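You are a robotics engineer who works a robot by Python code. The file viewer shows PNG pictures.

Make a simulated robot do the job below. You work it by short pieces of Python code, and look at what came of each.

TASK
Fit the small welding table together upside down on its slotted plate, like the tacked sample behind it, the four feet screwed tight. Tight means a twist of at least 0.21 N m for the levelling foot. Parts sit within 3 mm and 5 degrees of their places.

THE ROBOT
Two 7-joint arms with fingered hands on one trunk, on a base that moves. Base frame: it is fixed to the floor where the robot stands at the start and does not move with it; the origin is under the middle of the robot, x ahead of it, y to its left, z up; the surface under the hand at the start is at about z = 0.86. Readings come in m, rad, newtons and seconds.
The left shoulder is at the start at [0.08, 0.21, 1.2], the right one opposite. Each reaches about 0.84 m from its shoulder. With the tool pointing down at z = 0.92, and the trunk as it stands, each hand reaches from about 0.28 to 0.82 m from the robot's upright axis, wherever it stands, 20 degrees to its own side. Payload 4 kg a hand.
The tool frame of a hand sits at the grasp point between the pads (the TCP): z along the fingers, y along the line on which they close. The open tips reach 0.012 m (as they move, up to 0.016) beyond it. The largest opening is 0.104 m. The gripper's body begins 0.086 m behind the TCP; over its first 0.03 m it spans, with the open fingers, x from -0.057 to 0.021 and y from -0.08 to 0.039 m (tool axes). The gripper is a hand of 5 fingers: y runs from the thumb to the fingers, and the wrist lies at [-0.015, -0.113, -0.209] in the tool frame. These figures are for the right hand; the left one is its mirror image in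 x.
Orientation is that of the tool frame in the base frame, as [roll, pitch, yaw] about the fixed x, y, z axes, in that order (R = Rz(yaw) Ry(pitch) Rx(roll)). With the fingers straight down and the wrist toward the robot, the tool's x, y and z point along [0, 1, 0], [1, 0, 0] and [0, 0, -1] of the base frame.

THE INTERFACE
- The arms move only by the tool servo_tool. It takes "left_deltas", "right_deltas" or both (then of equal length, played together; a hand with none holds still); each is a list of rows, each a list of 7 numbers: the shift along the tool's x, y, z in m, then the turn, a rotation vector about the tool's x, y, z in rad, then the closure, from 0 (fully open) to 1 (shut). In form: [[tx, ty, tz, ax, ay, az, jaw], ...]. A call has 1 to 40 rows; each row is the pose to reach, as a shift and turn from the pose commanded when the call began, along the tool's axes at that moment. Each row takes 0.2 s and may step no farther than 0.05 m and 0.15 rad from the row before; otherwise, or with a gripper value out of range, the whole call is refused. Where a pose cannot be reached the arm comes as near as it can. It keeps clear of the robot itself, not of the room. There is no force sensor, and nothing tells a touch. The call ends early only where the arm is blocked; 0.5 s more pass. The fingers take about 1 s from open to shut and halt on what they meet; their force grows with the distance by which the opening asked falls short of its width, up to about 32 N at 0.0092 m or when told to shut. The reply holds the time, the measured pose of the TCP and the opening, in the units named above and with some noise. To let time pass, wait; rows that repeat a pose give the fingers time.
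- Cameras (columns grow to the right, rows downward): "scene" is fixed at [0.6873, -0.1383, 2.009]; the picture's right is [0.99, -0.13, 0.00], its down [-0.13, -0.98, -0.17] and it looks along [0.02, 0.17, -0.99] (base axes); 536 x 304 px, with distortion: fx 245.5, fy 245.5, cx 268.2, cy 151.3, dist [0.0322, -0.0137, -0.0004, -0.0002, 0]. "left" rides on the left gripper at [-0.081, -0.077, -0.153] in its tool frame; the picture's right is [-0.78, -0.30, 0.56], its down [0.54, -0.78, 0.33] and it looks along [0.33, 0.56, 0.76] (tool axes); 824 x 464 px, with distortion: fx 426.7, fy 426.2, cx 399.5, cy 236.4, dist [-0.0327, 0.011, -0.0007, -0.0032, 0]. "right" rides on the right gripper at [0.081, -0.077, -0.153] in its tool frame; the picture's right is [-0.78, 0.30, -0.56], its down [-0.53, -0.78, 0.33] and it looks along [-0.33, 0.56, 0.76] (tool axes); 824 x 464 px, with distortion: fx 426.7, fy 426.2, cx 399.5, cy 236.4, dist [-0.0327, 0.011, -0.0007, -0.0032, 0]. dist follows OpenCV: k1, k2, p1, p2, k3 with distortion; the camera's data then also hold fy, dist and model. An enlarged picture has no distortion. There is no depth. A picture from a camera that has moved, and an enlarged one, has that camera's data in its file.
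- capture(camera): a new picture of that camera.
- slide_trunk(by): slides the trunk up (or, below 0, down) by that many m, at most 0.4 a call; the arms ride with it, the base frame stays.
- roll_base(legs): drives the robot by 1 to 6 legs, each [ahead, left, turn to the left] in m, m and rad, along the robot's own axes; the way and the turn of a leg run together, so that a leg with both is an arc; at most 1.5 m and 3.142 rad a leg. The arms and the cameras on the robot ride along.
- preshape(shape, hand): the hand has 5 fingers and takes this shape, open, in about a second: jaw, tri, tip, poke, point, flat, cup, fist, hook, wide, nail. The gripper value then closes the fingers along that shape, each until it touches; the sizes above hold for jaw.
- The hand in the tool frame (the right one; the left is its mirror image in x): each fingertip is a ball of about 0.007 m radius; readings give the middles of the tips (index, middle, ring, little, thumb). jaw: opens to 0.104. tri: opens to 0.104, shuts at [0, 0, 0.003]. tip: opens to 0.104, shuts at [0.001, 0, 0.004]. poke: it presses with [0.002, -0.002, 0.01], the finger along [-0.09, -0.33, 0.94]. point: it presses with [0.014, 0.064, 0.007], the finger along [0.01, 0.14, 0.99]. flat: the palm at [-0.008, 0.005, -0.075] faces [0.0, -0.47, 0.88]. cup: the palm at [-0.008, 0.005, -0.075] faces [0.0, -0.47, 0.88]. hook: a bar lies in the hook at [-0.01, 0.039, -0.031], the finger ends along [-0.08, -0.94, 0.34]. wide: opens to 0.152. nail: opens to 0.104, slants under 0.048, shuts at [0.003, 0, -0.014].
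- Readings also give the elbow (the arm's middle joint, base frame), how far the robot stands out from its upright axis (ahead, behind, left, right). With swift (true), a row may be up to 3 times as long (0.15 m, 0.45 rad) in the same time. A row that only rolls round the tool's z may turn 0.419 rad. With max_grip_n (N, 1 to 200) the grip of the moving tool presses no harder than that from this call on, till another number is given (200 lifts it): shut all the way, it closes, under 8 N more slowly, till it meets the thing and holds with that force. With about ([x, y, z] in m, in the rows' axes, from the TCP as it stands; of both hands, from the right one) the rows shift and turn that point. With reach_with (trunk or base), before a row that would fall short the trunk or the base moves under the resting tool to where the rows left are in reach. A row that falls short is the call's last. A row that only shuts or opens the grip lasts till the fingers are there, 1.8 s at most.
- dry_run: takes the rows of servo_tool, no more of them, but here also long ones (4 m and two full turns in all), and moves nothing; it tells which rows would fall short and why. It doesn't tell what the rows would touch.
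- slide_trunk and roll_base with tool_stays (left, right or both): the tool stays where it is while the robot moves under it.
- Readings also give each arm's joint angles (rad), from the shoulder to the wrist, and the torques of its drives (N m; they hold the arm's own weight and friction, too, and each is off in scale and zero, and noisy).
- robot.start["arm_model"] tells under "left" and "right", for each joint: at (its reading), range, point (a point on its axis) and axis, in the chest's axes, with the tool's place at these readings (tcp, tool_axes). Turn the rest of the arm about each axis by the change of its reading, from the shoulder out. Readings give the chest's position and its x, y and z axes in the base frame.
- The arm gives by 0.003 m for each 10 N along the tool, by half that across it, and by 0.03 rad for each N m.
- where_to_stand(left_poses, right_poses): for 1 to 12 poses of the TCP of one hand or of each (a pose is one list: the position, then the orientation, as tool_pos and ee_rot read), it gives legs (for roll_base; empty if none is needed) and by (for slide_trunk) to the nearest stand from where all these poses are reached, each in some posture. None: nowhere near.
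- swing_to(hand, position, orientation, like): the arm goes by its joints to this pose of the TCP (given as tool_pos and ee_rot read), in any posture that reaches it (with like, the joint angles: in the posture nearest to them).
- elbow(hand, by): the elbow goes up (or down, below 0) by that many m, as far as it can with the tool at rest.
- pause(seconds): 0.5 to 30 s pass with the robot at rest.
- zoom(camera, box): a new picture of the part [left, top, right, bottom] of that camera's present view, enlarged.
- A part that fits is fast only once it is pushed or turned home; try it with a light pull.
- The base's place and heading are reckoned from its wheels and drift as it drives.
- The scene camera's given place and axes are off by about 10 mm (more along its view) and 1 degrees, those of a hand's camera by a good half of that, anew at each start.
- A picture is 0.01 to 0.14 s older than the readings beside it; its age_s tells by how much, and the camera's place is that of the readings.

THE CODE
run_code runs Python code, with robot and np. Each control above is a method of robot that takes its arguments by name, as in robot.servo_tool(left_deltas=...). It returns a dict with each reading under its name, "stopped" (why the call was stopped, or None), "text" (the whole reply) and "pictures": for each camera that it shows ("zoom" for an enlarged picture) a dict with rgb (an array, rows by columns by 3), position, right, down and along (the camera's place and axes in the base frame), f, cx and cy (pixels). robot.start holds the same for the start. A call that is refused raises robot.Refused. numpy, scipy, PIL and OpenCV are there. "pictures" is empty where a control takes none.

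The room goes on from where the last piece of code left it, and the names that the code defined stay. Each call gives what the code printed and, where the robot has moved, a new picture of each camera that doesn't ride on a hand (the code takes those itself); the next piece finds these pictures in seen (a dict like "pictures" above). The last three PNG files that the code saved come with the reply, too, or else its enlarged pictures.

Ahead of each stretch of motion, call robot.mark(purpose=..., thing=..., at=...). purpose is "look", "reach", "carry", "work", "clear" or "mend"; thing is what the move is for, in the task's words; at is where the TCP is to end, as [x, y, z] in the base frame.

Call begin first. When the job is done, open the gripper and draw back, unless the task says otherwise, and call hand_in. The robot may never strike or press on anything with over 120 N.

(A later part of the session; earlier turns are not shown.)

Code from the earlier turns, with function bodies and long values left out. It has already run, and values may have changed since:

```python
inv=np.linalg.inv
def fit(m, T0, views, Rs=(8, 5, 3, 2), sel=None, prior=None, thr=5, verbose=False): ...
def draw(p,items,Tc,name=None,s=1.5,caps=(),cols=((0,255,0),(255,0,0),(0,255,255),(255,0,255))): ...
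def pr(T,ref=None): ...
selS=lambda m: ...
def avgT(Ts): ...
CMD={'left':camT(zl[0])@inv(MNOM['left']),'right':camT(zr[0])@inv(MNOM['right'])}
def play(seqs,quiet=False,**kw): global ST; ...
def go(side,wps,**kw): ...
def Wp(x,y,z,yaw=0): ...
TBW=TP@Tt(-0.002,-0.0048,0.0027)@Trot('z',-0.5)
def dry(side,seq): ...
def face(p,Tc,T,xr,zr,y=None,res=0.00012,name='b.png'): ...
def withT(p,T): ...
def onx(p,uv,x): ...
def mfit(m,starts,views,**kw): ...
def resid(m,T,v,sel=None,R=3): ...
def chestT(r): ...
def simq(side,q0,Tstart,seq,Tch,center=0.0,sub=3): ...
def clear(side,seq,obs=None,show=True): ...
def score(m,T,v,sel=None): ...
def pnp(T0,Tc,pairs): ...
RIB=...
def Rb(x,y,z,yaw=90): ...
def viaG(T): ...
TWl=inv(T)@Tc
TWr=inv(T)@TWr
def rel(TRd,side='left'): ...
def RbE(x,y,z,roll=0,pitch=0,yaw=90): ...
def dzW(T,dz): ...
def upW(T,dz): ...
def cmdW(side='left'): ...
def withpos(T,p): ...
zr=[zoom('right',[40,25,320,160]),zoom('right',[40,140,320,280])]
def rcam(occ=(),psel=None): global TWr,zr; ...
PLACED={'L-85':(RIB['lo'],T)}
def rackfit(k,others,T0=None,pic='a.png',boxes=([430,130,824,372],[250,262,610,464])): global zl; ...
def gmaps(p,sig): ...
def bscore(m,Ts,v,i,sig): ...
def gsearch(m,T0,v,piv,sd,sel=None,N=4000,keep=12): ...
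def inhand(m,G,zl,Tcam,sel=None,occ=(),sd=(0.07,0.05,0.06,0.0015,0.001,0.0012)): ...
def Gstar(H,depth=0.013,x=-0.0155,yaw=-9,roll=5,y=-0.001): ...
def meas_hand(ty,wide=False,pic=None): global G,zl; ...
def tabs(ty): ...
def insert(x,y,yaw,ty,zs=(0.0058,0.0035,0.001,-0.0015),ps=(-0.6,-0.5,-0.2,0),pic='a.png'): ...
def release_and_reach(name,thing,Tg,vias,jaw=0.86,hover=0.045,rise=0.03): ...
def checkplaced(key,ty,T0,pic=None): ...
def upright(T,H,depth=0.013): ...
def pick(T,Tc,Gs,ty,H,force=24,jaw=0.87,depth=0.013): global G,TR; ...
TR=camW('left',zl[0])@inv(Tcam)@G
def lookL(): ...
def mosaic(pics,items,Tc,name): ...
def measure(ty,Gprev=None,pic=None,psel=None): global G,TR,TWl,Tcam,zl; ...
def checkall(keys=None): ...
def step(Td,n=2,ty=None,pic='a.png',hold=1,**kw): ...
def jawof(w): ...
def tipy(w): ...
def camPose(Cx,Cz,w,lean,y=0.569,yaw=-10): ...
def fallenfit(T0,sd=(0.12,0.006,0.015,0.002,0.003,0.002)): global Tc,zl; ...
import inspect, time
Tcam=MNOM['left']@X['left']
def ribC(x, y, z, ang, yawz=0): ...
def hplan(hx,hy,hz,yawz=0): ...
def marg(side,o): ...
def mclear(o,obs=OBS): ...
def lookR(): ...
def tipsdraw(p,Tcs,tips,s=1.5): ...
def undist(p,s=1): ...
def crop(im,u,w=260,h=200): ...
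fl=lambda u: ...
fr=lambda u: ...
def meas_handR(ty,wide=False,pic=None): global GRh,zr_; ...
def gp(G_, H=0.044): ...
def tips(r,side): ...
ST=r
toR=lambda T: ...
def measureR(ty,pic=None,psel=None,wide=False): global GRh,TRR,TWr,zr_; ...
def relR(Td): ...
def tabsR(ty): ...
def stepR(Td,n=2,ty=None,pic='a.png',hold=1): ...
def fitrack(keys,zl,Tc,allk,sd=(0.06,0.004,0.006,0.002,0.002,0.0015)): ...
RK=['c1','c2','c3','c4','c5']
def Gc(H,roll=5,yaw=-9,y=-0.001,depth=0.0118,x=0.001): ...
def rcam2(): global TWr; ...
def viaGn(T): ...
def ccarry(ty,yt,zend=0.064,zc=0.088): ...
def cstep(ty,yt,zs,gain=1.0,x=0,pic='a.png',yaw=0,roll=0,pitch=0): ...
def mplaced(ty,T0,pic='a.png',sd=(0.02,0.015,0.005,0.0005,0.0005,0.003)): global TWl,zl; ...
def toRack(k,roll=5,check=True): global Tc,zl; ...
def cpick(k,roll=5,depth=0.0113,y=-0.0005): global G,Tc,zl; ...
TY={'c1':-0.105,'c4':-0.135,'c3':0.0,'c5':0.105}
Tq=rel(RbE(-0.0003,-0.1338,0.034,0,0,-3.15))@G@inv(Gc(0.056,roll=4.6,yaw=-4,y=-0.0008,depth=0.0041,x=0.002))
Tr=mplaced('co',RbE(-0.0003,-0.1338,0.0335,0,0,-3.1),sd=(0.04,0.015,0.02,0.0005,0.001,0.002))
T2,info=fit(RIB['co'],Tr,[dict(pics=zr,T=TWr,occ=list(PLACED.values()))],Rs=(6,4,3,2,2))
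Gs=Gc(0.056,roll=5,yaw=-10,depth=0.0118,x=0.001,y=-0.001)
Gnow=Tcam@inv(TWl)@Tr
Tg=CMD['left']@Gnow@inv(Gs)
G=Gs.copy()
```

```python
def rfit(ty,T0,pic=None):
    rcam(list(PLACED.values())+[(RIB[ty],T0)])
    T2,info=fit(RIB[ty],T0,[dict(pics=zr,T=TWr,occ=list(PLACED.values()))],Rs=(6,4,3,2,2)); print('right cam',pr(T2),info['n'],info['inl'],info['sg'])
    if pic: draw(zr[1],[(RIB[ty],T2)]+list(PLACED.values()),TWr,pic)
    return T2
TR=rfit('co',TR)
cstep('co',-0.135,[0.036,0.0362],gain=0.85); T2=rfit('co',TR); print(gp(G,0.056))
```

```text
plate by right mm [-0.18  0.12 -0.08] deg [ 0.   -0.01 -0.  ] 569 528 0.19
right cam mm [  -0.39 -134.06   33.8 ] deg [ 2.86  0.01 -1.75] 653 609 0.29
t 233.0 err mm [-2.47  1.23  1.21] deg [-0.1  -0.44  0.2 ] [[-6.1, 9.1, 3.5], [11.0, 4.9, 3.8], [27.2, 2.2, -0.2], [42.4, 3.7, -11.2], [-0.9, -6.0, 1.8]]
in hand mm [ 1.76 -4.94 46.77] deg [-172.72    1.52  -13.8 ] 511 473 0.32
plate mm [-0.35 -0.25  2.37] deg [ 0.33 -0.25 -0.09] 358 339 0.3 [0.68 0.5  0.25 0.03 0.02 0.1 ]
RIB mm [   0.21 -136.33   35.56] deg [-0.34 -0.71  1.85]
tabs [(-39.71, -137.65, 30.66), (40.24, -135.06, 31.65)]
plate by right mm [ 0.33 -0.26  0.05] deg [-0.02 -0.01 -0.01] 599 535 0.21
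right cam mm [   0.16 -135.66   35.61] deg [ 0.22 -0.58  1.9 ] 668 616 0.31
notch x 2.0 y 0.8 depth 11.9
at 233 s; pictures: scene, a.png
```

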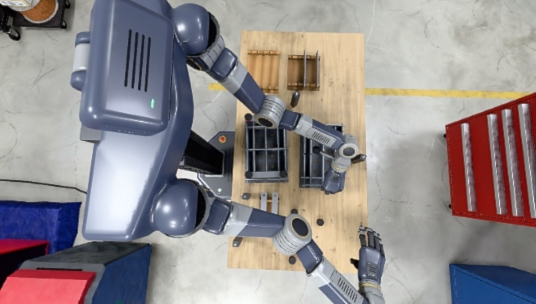

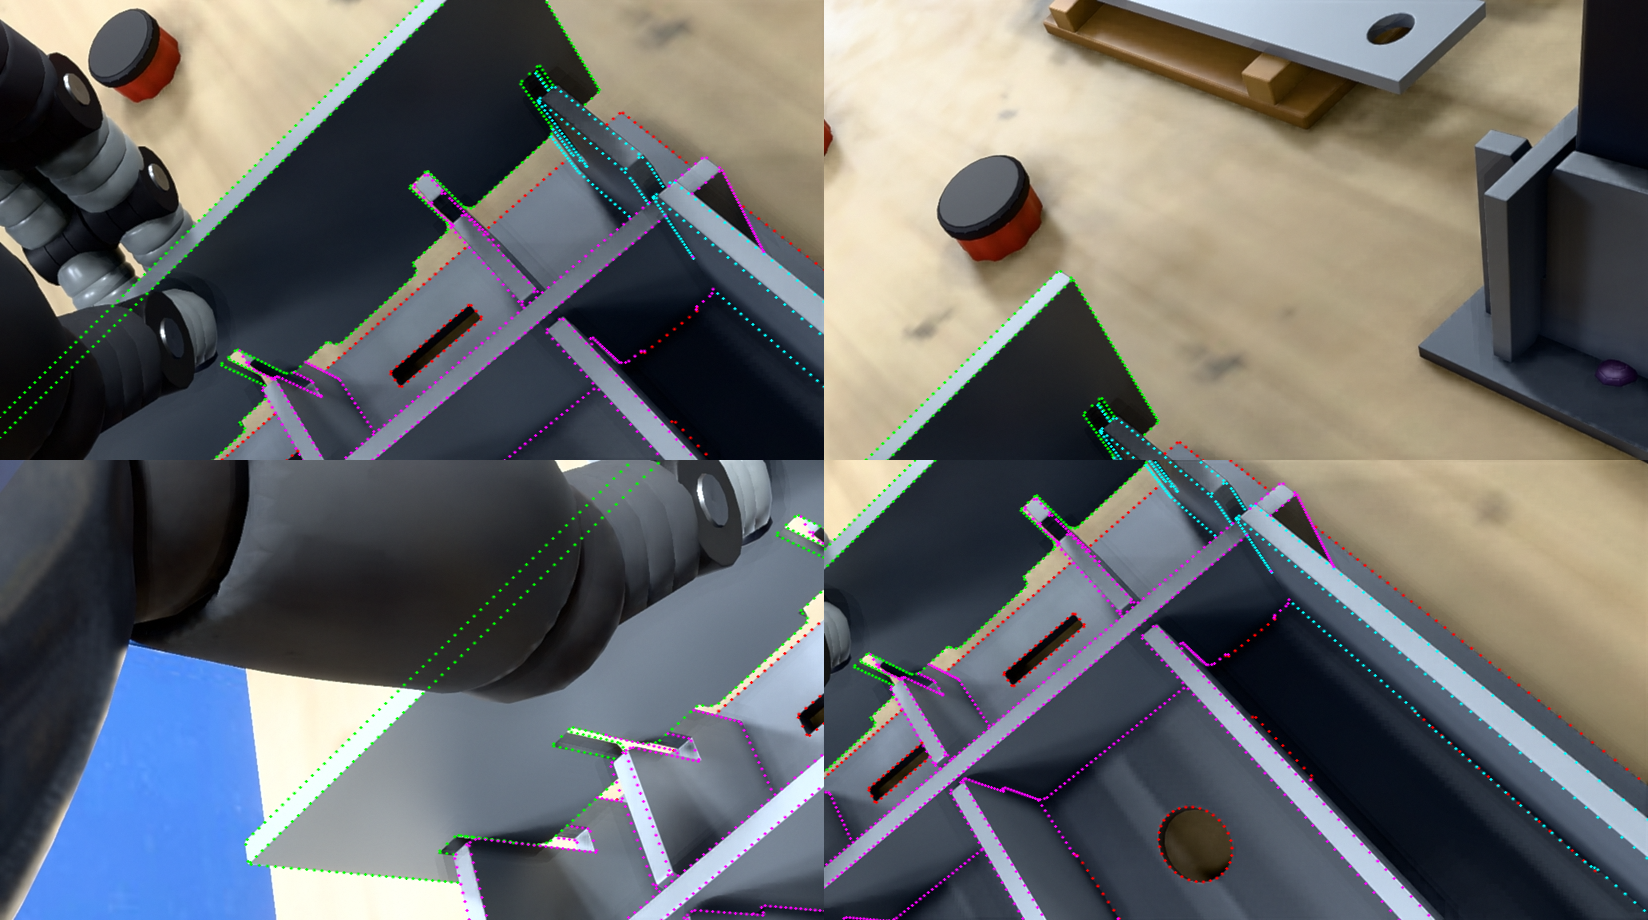

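```python
TR=avgT([TR,T2])
cstep('co',-0.135,[0.0355,0.035],gain=0.9); T2=rfit('co',TR); print(gp(G,0.056))
```

```text
t 233.6 err mm [-1.96 -0.5   0.36] deg [ 0.09 -0.07  0.16] [[-6.1, 9.1, 3.5], [11.0, 4.9, 3.8], [27.2, 2.2, -0.2], [42.4, 3.7, -11.2], [-0.9, -6.0, 1.8]]
in hand mm [ 1.92 -4.71 46.91] deg [-173.09    1.48  -13.76] 517 480 0.31
plate mm [0.52 0.65 3.74] deg [ 0.4  -0.24  0.02] 372 361 0.31 [0.7  0.5  0.25 0.03 0.02 0.1 ]
RIB mm [   0.94 -135.05   35.09] deg [-0.54 -0.47  0.17]
tabs [(-39.02, -135.21, 30.37), (40.97, -134.97, 31.02)]
plate by right mm [-0.41  0.24  0.13] deg [ 0.02 -0.    0.01] 603 545 0.19
right cam mm [   0.96 -134.29   35.11] deg [-0.05 -0.39  0.2 ] 649 616 0.3
notch x 2.1 y 0.7 depth 11.7
at 234 s; pictures: scene, a.png
```

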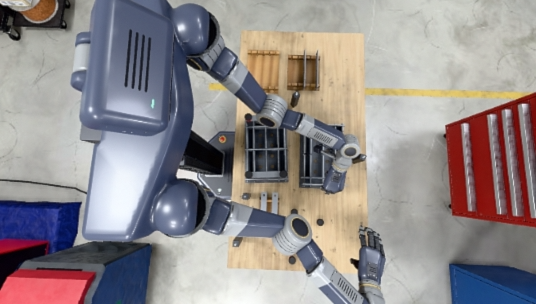

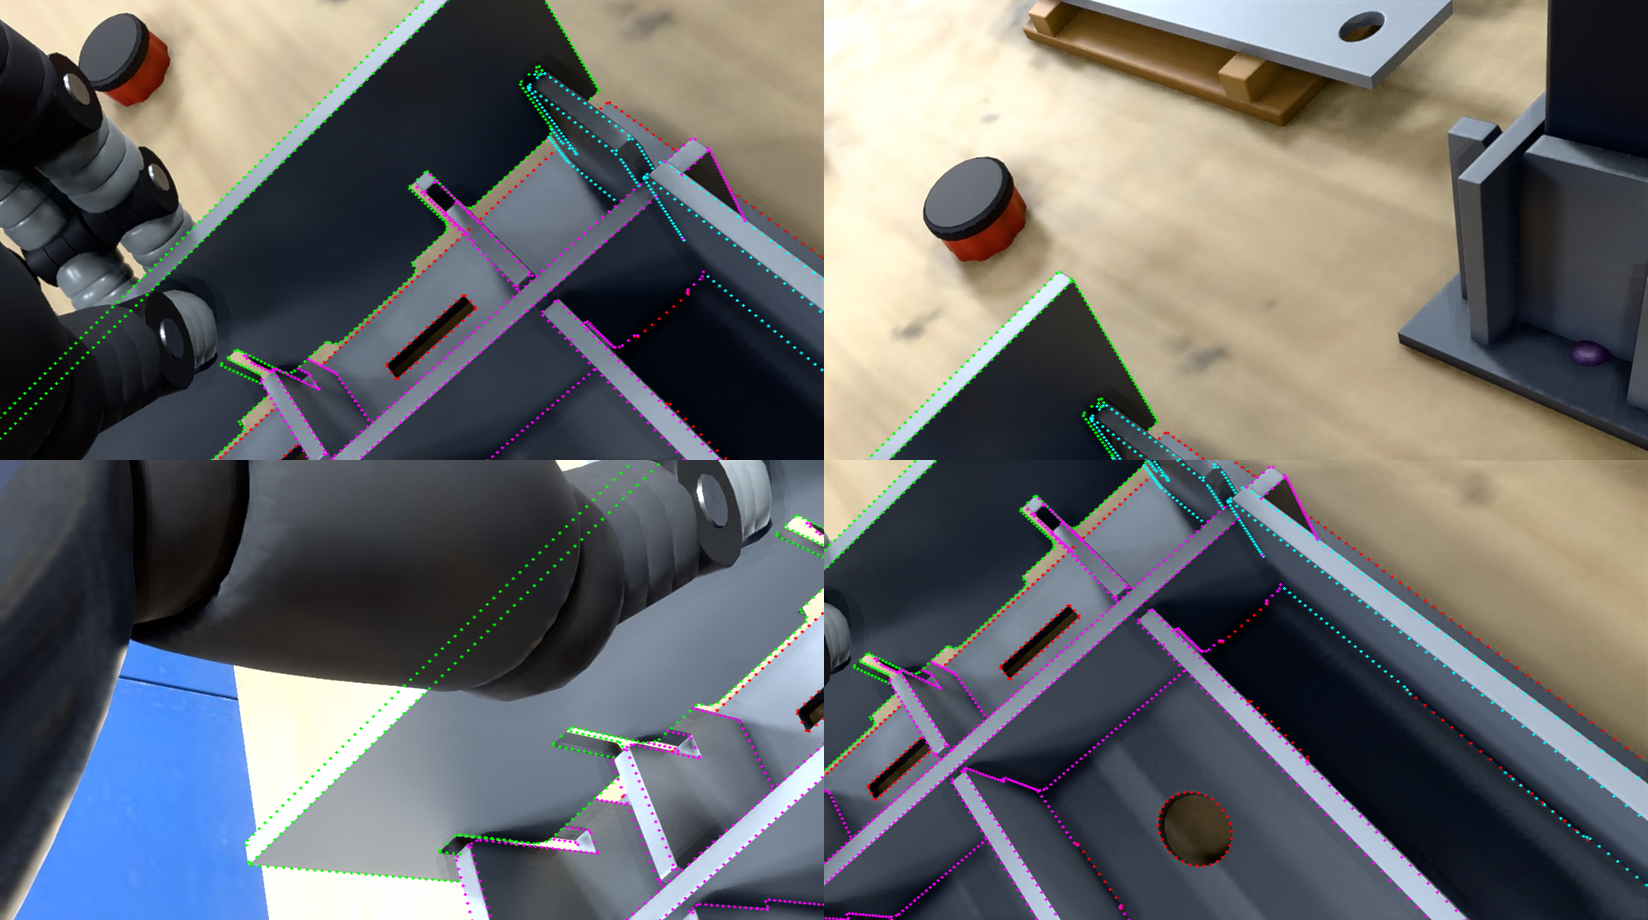

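```python
TR=avgT([TR,T2])
robot.mark(purpose='work',thing='outer cross rib (slide home)',at=[float(a) for a in rel(RbE(0,-0.135,0.004,0,0,0))[:3,3]])
cstep('co',-0.135,[0.032,0.026,0.019,0.012,0.007,0.0055],gain=1.0); T2=rfit('co',TR); print(gp(G,0.056))
```

```text
t 235.2 err mm [-1.87  1.57 -0.65] deg [-0.21  0.   -0.25] [[-8.0, 8.3, 3.3], [11.0, 4.9, 3.8], [27.2, 2.2, -0.2], [42.4, 3.7, -11.2], [-0.6, -7.2, 3.0]]
in hand mm [ 1.01 -5.25 47.12] deg [-172.8     1.18  -13.51] 341 333 0.27
plate mm [0.68 0.49 1.82] deg [ 0.78 -0.05 -0.05] 207 176 0.23 [0.75 0.6  0.24 0.03 0.02 0.09]
RIB mm [  -0.3  -135.08    7.91] deg [-0.69  0.2   0.03]
tabs [(-40.31, -135.16, 3.65), (39.69, -135.11, 3.37)]
plate by right mm [ 0.06  0.3  -0.4 ] deg [-0.15  0.18  0.02] 577 521 0.29
right cam mm [  -0.22 -134.9     6.56] deg [ 0.31  0.35 -0.08] 558 526 0.19
notch x 1.4 y 0.4 depth 11.5
at 235 s; pictures: scene, a.png
```

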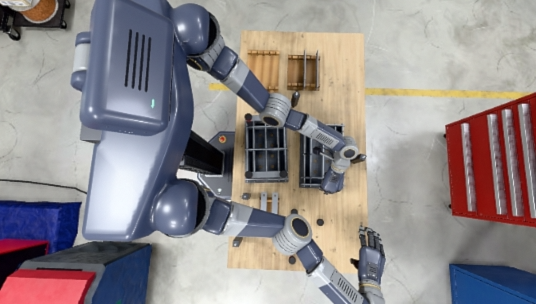

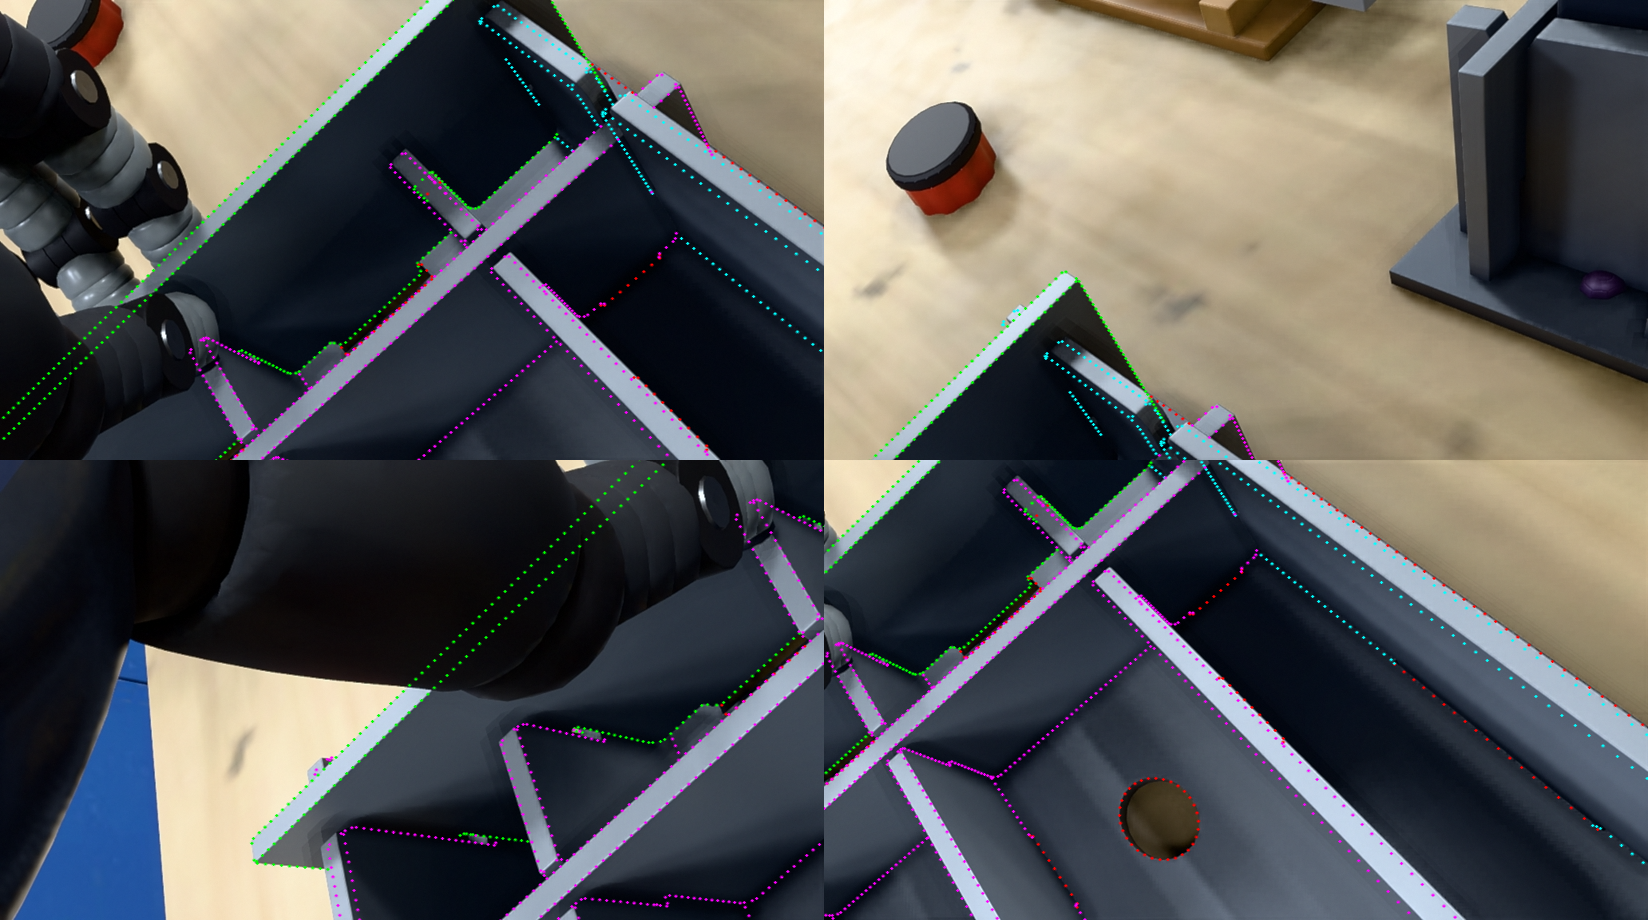

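```python
play({'left':[(upW(CMD['left'],-0.0022),1),(upW(CMD['left'],-0.0022),0.88)]})
T2=rfit('co',RbE(0,-0.135,0.001,0,0,0),'b.png')
```

```text
t 236.8 left rows 2 err mm [-1.81  1.68 -2.65] deg [-0.21 -0.07 -0.14] open 0.0144 elbowW [-0.227  0.103  0.338] q [-0.468, 0.974, 0.258, 0.241, 0.604, -1.203, -1.735] chest 1.3887
plate by right mm [ 0.47  0.2  -0.27] deg [-0.03 -0.    0.02] 542 485 0.23
right cam mm [  -0.07 -134.73   -0.16] deg [ 0.45 -0.09  0.12] 511 474 0.31
at 237 s; pictures: scene, b.png
```

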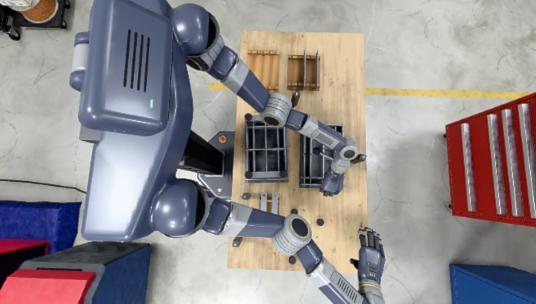

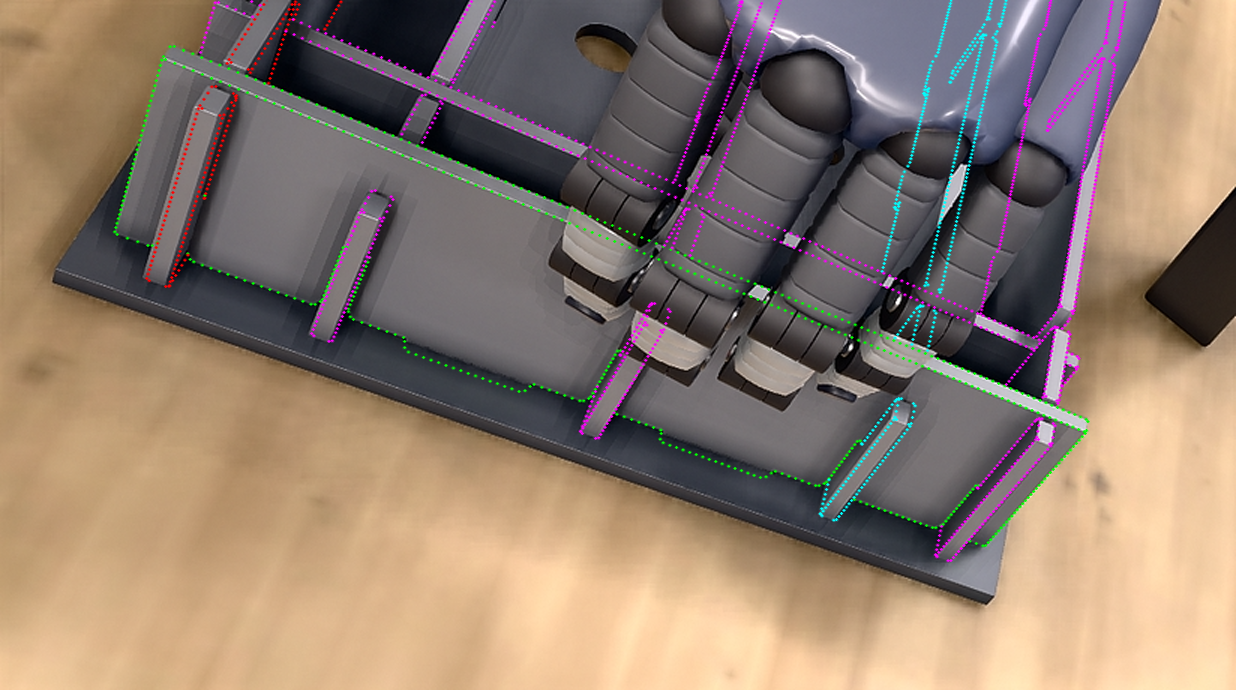

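```python
PLACED['C-135']=(RIB['co'],RbE(-0.0001,-0.1348,0,0,0,0)); RK.remove('c4')
toRack('c3',roll=5)
```

```text
rows 20 min clear 0.101 at 14 min margin 0.20 end q [ 0.14  0.18  0.74  1.51  0.51 -1.29 -1.12] elbow [-0.395  0.204  0.224]
(np.float64(0.2), 0, 3, np.float64(0.72))
leg 0.085 z [0.06  0.078 0.086 0.089 0.091 0.094 0.096 0.099 0.101 0.103 0.104 0.102 0.099 0.097 0.095 0.093 0.09  0.088 0.075 0.068]
t 241.9 left rows 20 err mm [-0.33 -2.19  0.5 ] deg [ 0.18 -0.12 -0.18] open 0.0148 elbowW [-0.4    0.203  0.224] q [0.122, 0.169, 0.756, 1.529, 0.511, -1.288, -1.117] chest 1.3898
c3 mm [-89.04 409.44   9.17] deg [ 0.39 -0.36 89.99] 561 550 0.24 top [-88.7 409.2  53.2]
at 242 s; pictures: scene, a.png
```

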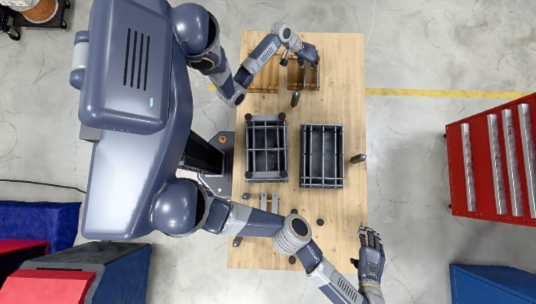

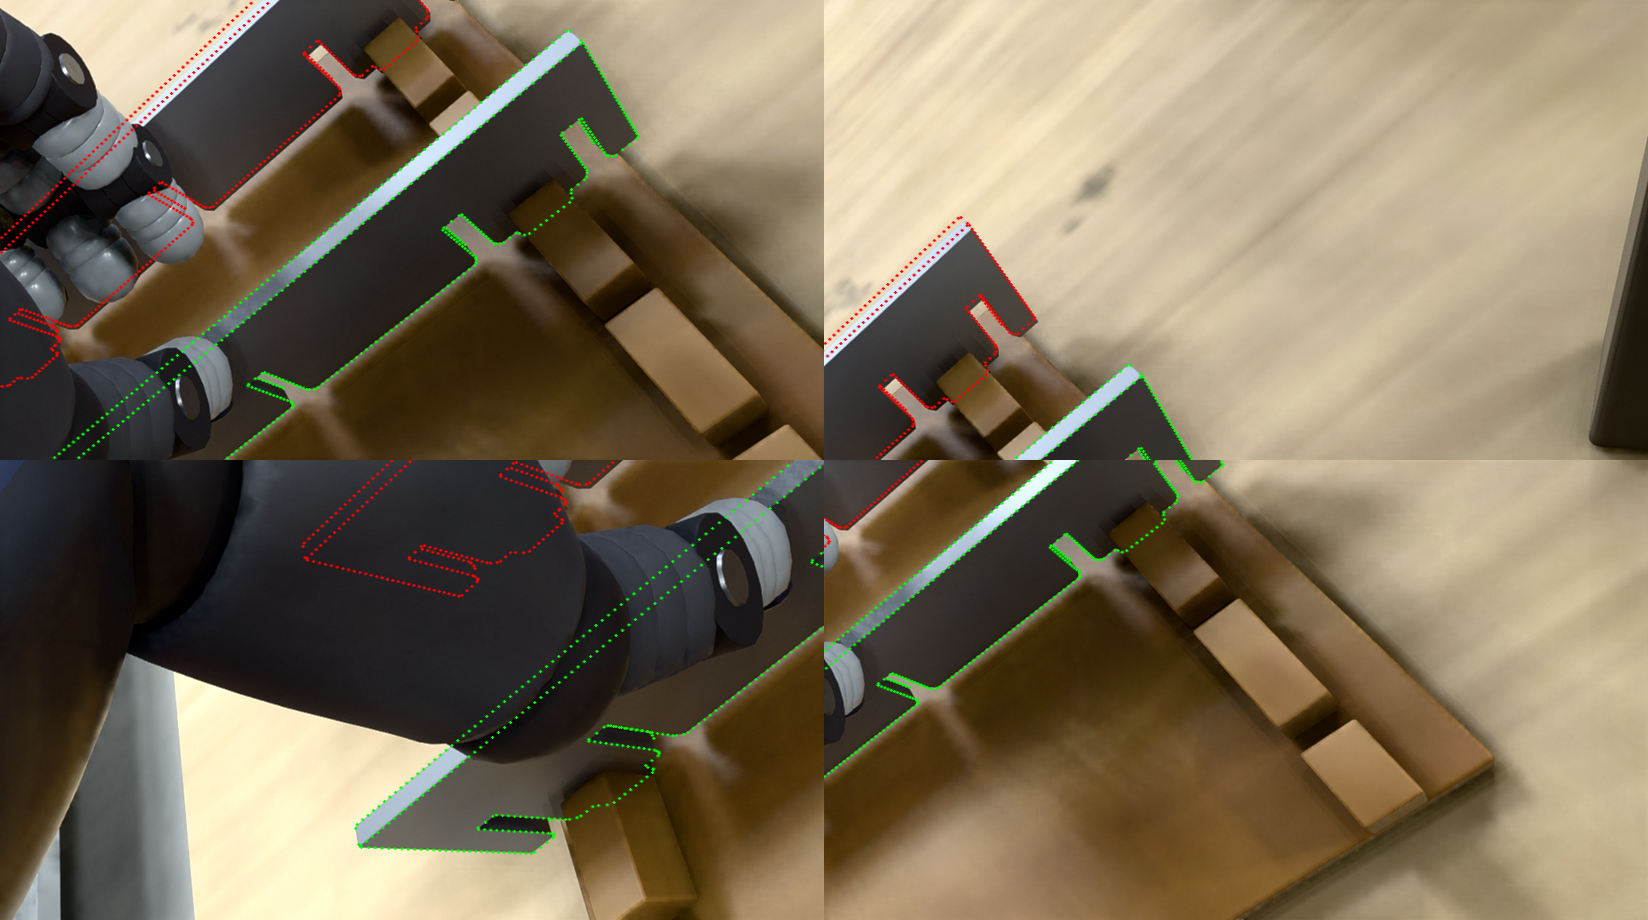

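```python
cpick('c3',roll=5,depth=0.012,F=17)
src=inspect.getsource(ccarry).replace('zc=0.088):','zc=0.088,v=0.04):').replace('v=0.04,acc=0.009,w=0.125','v=v,acc=0.008,w=0.125'); exec(src)
seq=ccarry('ci',0.0,zend=0.066,v=0.03); dry('left',seq)
```

```text
step [ 1.4 -3.7 22.6]
c3 mm [-88.81 410.54   8.49] deg [ 0.39 -0.28 90.04] 487 475 0.26 top [-88.5 410.3  52.5]
mm [ 0.45 -4.35 37.36] deg [-174.96    0.01   -9.36] notch x 0.9 y -1.4 depth 9.5
in hand mm [ 0.53 -4.22 36.17] deg [-173.27    0.02   -9.5 ] 623 596 0.26
notch x 1.2 y -0.4 depth 10.6 [[-3.8, 5.7, 4.5], [11.3, 5.4, 3.0], [28.1, 1.8, 1.3], [41.9, 1.9, -11.8], [0.1, -8.0, 3.0]]
in hand mm [ 1.4  -3.84 36.24] deg [-174.37    1.5   -13.39] 642 614 0.26
notch x 1.3 y -0.5 depth 10.6 [[-2.8, 6.2, 5.0], [10.7, 3.9, 2.9], [28.1, 0.4, 0.1], [41.9, 1.9, -11.8], [0.1, -8.0, 3.0]]
rows 22 min clear 0.106 at 2 min margin 0.21 end q [-0.3   0.76  0.26  0.79  0.56 -1.63 -1.69] elbow [-0.254  0.154  0.291]
(np.float64(0.21), 13, 5, np.float64(0.37))
leg 0.075 z [0.043 0.056 0.074 0.085 0.086 0.087 0.089 0.089 0.089 0.089 0.089 0.088 0.088 0.087 0.087 0.086 0.085 0.084 0.081 0.075 0.066 0.062]
x [-0.088 -0.088 -0.086 -0.073 -0.051 -0.03  -0.01   0.002  0.006  0.006  0.007  0.007  0.008  0.007  0.006  0.004  0.003  0.001  0.    -0.     0.     0.   ]
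every row is in reach
left fingertips at the last pose, as now bent (base frame): [[0.933, -0.027, 0.965], [0.947, -0.031, 0.967], [0.964, -0.035, 0.97], [0.976, -0.04, 0.982], [0.941, -0.015, 0.966]]
at 246 s; pictures: scene, a.png
```

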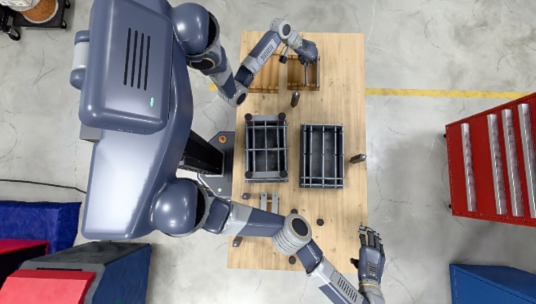

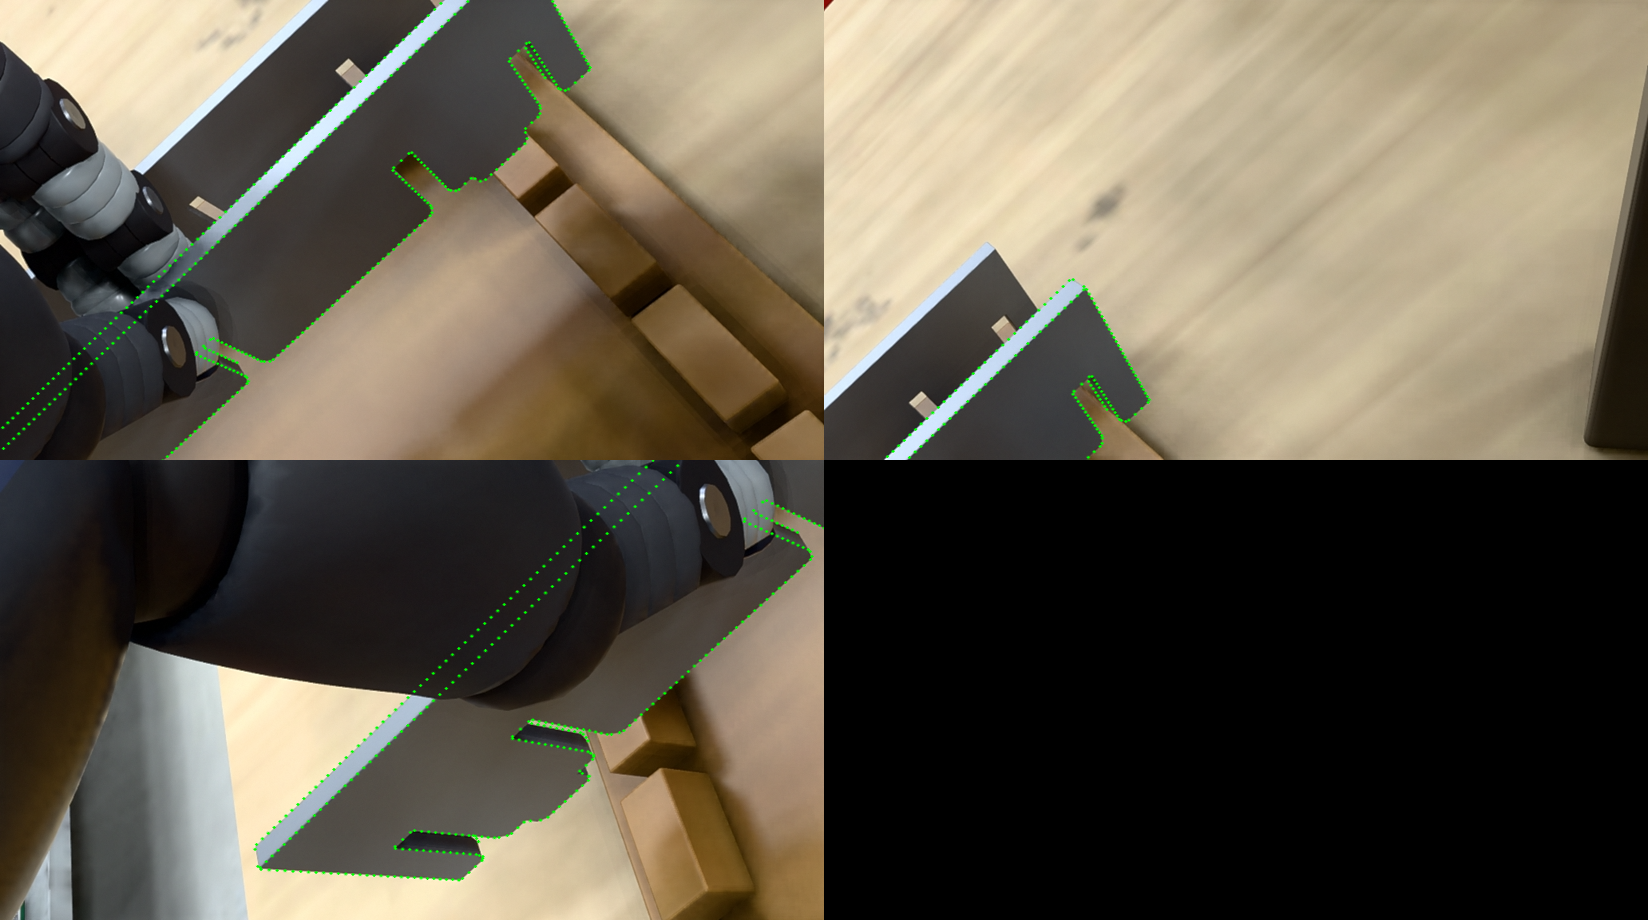

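```python
TY['c3']=0.105; TY['c5']=0.0
robot.mark(purpose='carry',thing='inner cross rib',at=[float(a) for a in (TBW@Wp(0,0.105,0.05))[:3,3]])
seq=ccarry('ci',0.105,zend=0.067,v=0.032)
play({'left':seq})
measure('ci',pic='a.png'); tabs('ci'); print(gp(G,0.044))
```

```text
rows 19 min clear 0.106 at 2 min margin 0.16 end q [-0.1   0.73  0.28  0.84  0.53 -1.8  -1.85] elbow [-0.253  0.192  0.286]
(np.float64(0.16), 14, 5, np.float64(0.21))
leg 0.075 z [0.043 0.056 0.074 0.085 0.086 0.088 0.089 0.089 0.089 0.089 0.089 0.088 0.088 0.087 0.084 0.08  0.076 0.067 0.063]
x [-0.088 -0.088 -0.086 -0.072 -0.049 -0.026 -0.006  0.004  0.006  0.006  0.007  0.007  0.007  0.008  0.006  0.003  0.001 -0.    -0.   ]
t 250.2 left rows 19 err mm [ 0.39 -1.5   0.5 ] deg [-0.06 -0.22 -0.32] open 0.0001 elbowW [-0.259  0.189  0.283] q [-0.106, 0.717, 0.3, 0.869, 0.518, -1.812, -1.843] chest 1.3901
in hand mm [ 0.47 -3.51 36.88] deg [-175.31    0.42  -10.95] 518 496 0.35
plate mm [-0.44  1.02  0.21] deg [ 0.08 -0.36  0.01] 607 597 0.24 [0.27 0.39 0.09 0.01 0.01 0.02]
RIB mm [  0.01 104.56  63.66] deg [-1.21  1.47 -2.35]
tabs [(-77.02, 107.63, 61.24), (76.8, 101.31, 57.28)]
notch x 0.8 y -0.7 depth 10.0
at 250 s; pictures: scene, a.png
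```

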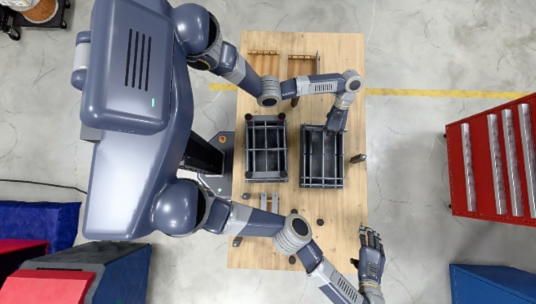

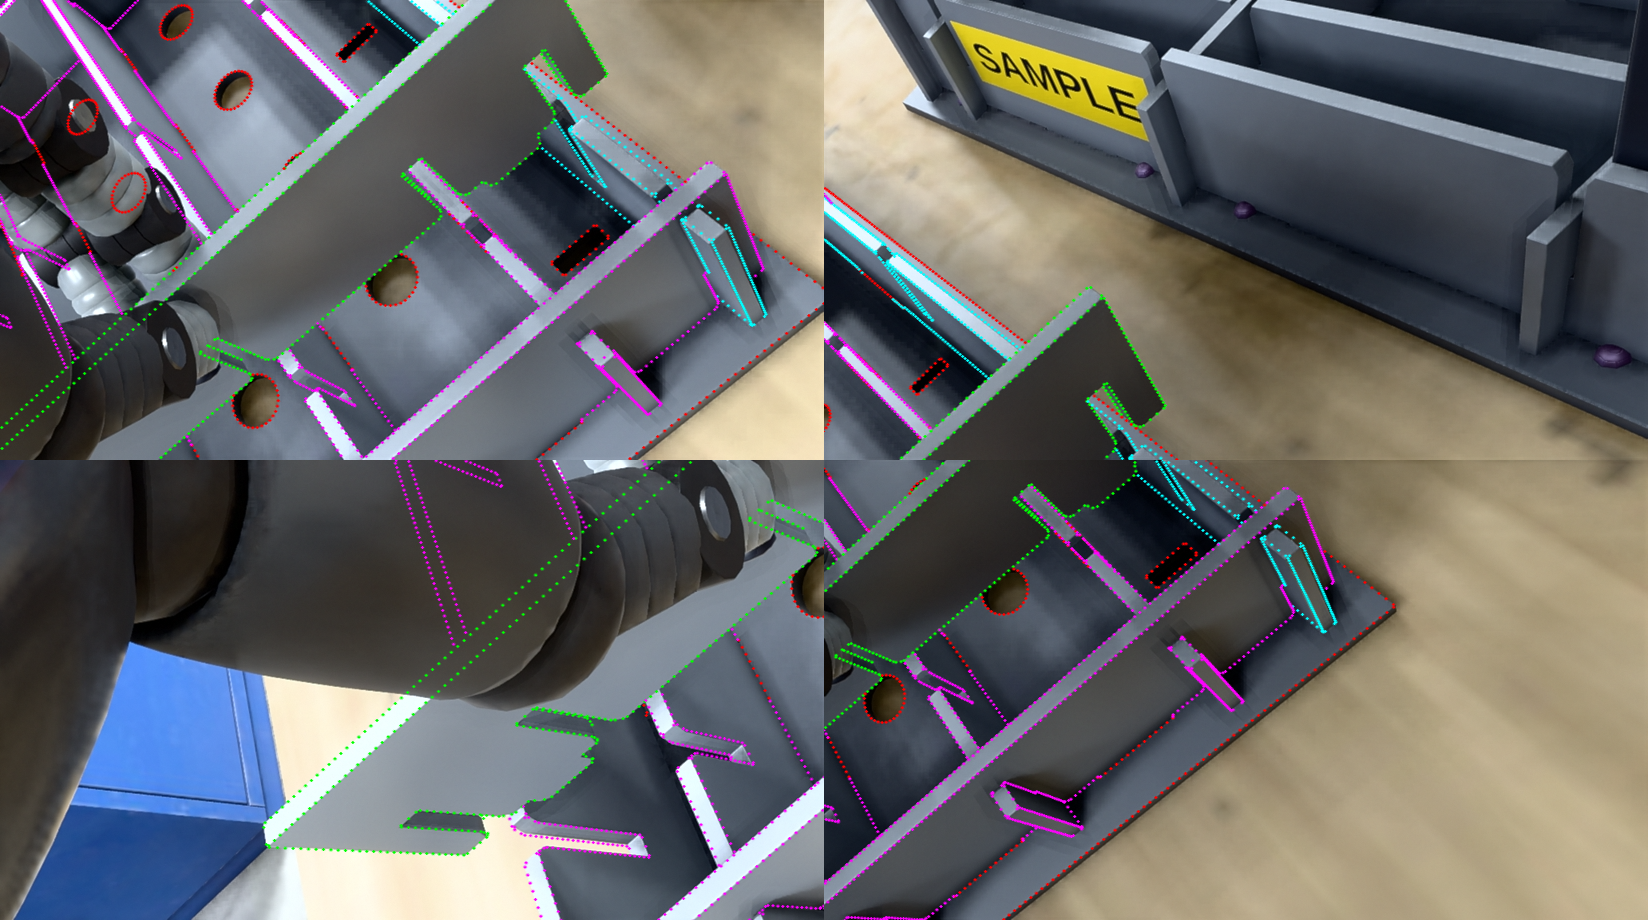

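```python
cstep('ci',0.105,[0.061,0.053,0.043,0.037],gain=1.0); print(gp(G,0.044))
```

```text
t 251.5 err mm [-1.29 -0.69  0.29] deg [-0.42 -0.13  0.31] [[-6.4, 6.5, 5.0], [11.4, 5.0, 3.4], [27.0, 0.8, -0.2], [41.9, 1.9, -11.8], [0.1, -8.0, 3.0]]
in hand mm [ 0.09 -3.32 37.2 ] deg [-175.33    0.21  -11.57] 433 406 0.26
plate mm [-1.53 -0.41  1.86] deg [ 0.1  -0.33 -0.04] 458 447 0.22 [0.4  0.47 0.1  0.01 0.02 0.03]
RIB mm [ -0.35 105.31  37.19] deg [-0.2   0.14  0.1 ]
tabs [(-77.36, 105.16, 32.97), (76.64, 105.42, 32.6)]
notch x 0.5 y -0.6 depth 9.7
at 252 s; pictures: scene, a.png
```

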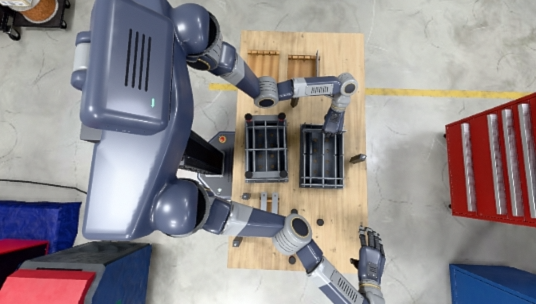

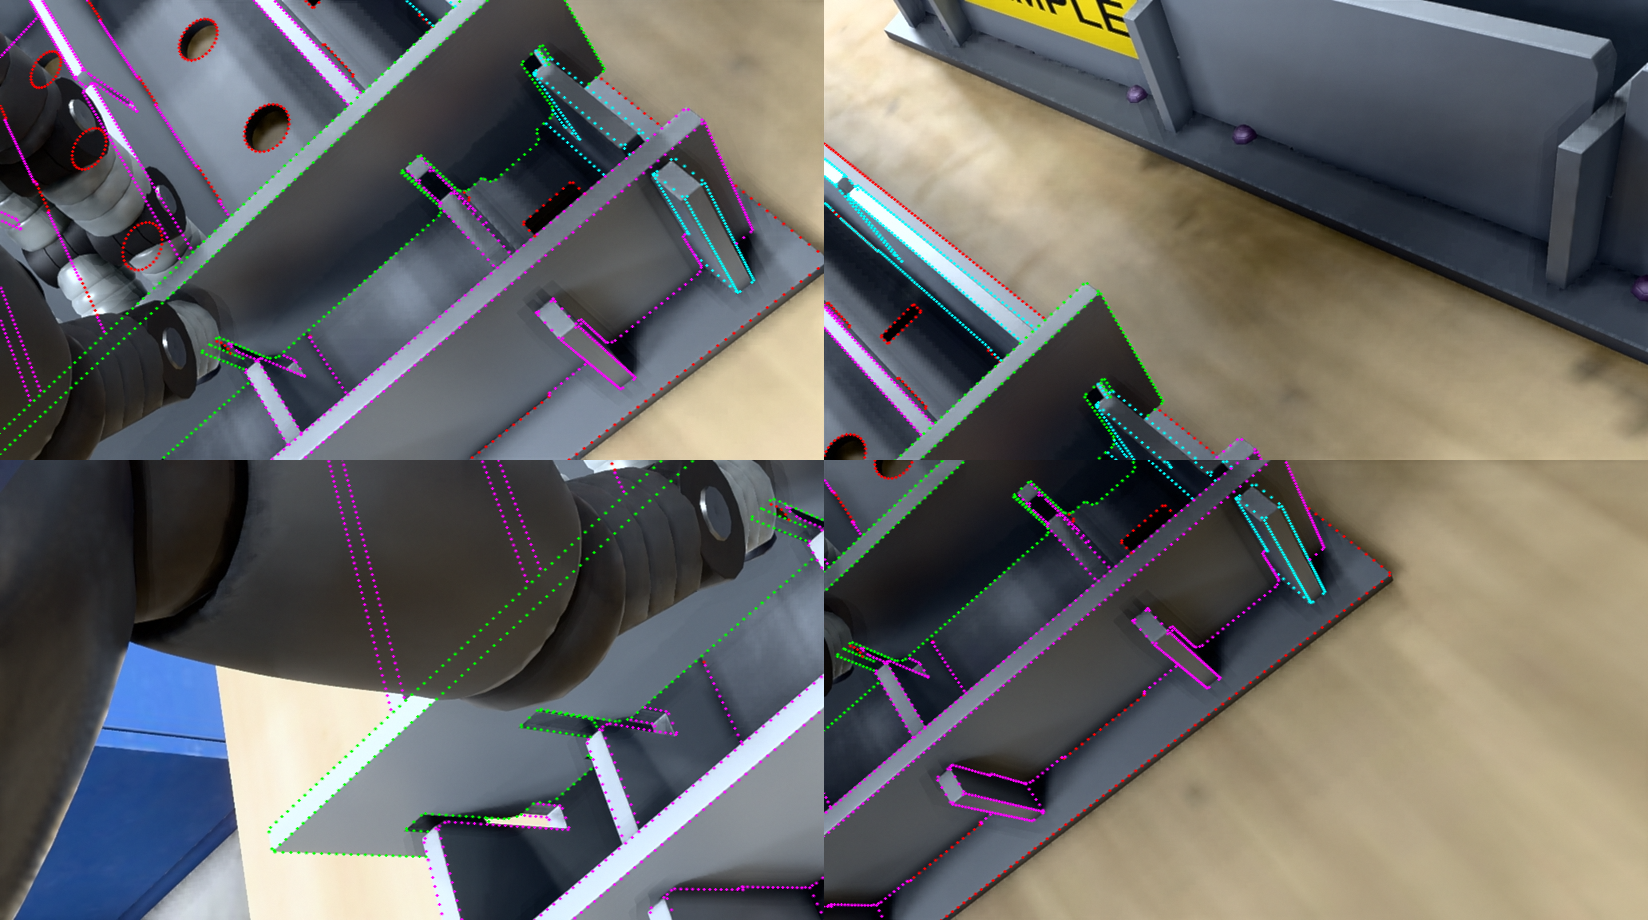

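```python
robot.mark(purpose='work',thing='inner cross rib (slide home)',at=[float(a) for a in rel(RbE(0,0.105,0.014,0,0,0))[:3,3]])
cstep('ci',0.105,[0.033,0.027,0.021,0.016,0.0138],gain=0.9); print(gp(G,0.044))
```

```text
t 252.8 err mm [-1.9   0.   -1.56] deg [-0.04 -0.07 -0.  ] [[-6.7, 6.0, 4.8], [11.2, 4.0, 3.7], [27.0, -0.3, 0.2], [41.9, 1.9, -11.8], [-0.9, -7.9, 2.5]]
in hand mm [-0.57 -3.82 37.13] deg [-175.16    0.5   -11.25] 297 294 0.19
plate mm [-1.21 -0.18  0.94] deg [ 0.08 -0.5  -0.08] 362 361 0.21 [0.46 0.46 0.12 0.01 0.02 0.03]
RIB mm [ -0.38 105.06  15.67] deg [ 0.43 -0.44 -0.06]
tabs [(-77.35, 105.16, 10.68), (76.65, 105.02, 11.86)]
notch x -0.3 y -0.9 depth 9.7
at 253 s; pictures: scene, a.png
```

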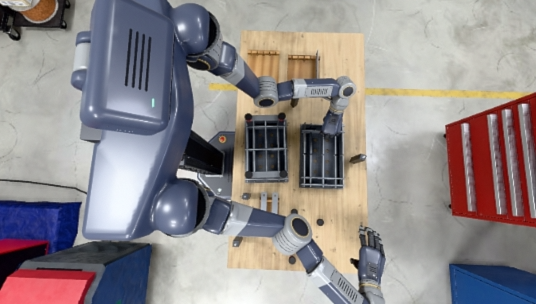

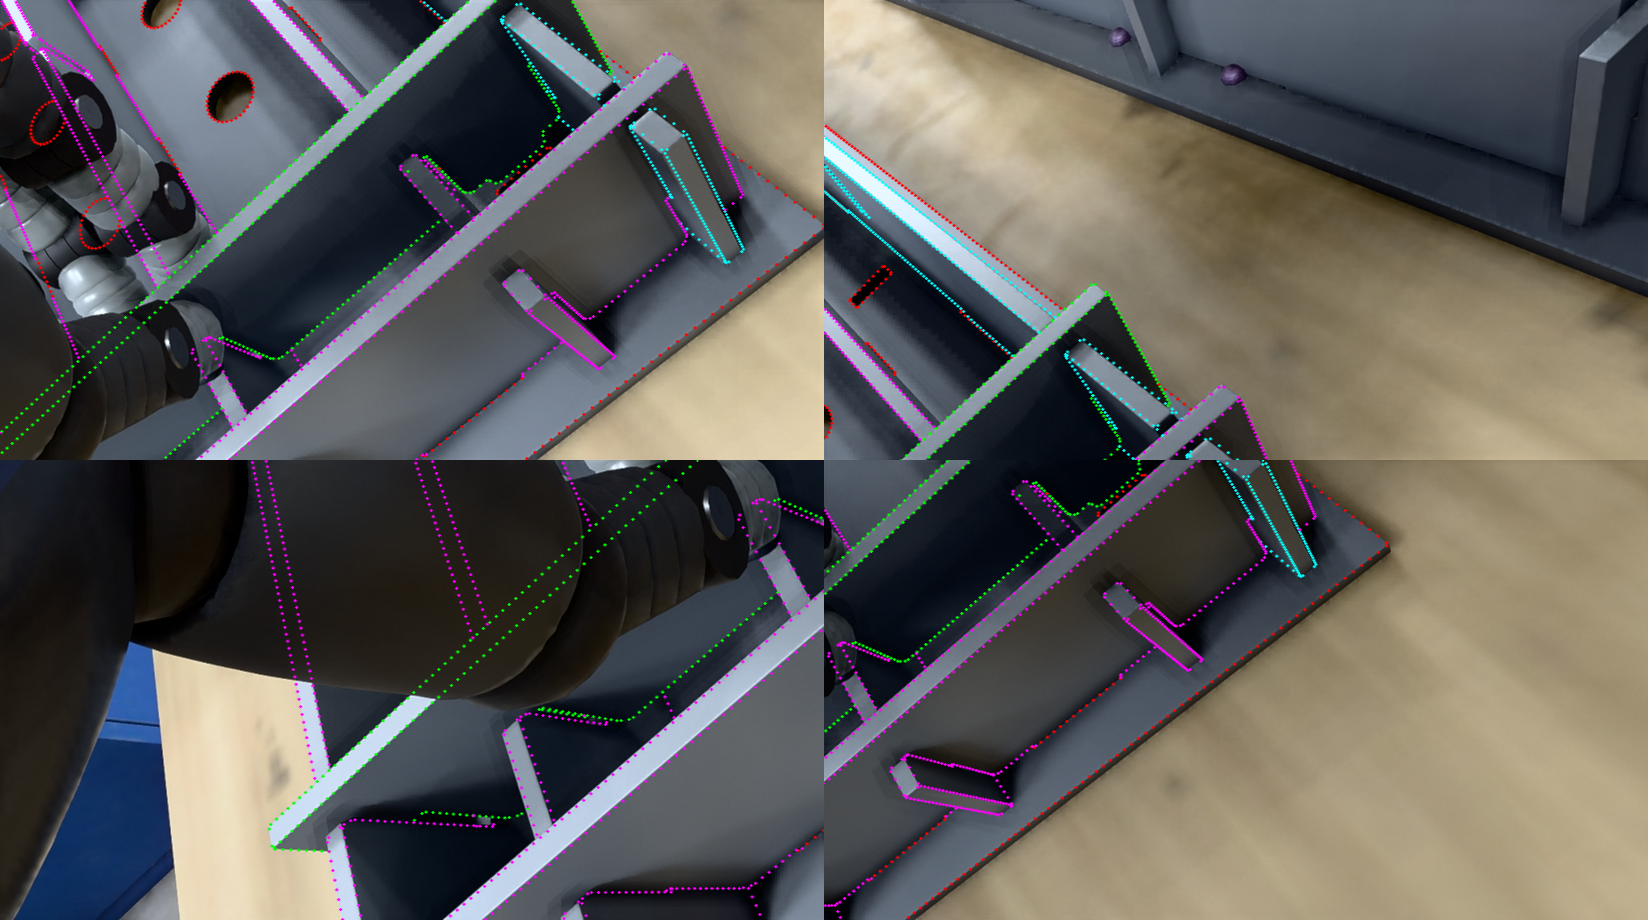

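```python
play({'left':[(CMD['left'],0.9)]})
Tr=mplaced('ci',RbE(0,0.105,0.001,0,0,0))
```

```text
t 254.1 left rows 1 err mm [-0.42  0.74 -0.47] deg [ 0.07 -0.2   0.16] open 0.0131 elbowW [-0.266  0.192  0.275] q [-0.108, 0.67, 0.291, 0.792, 0.506, -1.66, -1.901] chest 1.3888
plate mm [-0.29 -0.09  2.35] deg [ 0.09 -0.23  0.12] 393 389 0.23
RIB mm [ -0.34 104.54  -0.05] deg [-0.19  0.08  0.1 ] 305 303 0.18
at 254 s; pictures: scene, a.png
```

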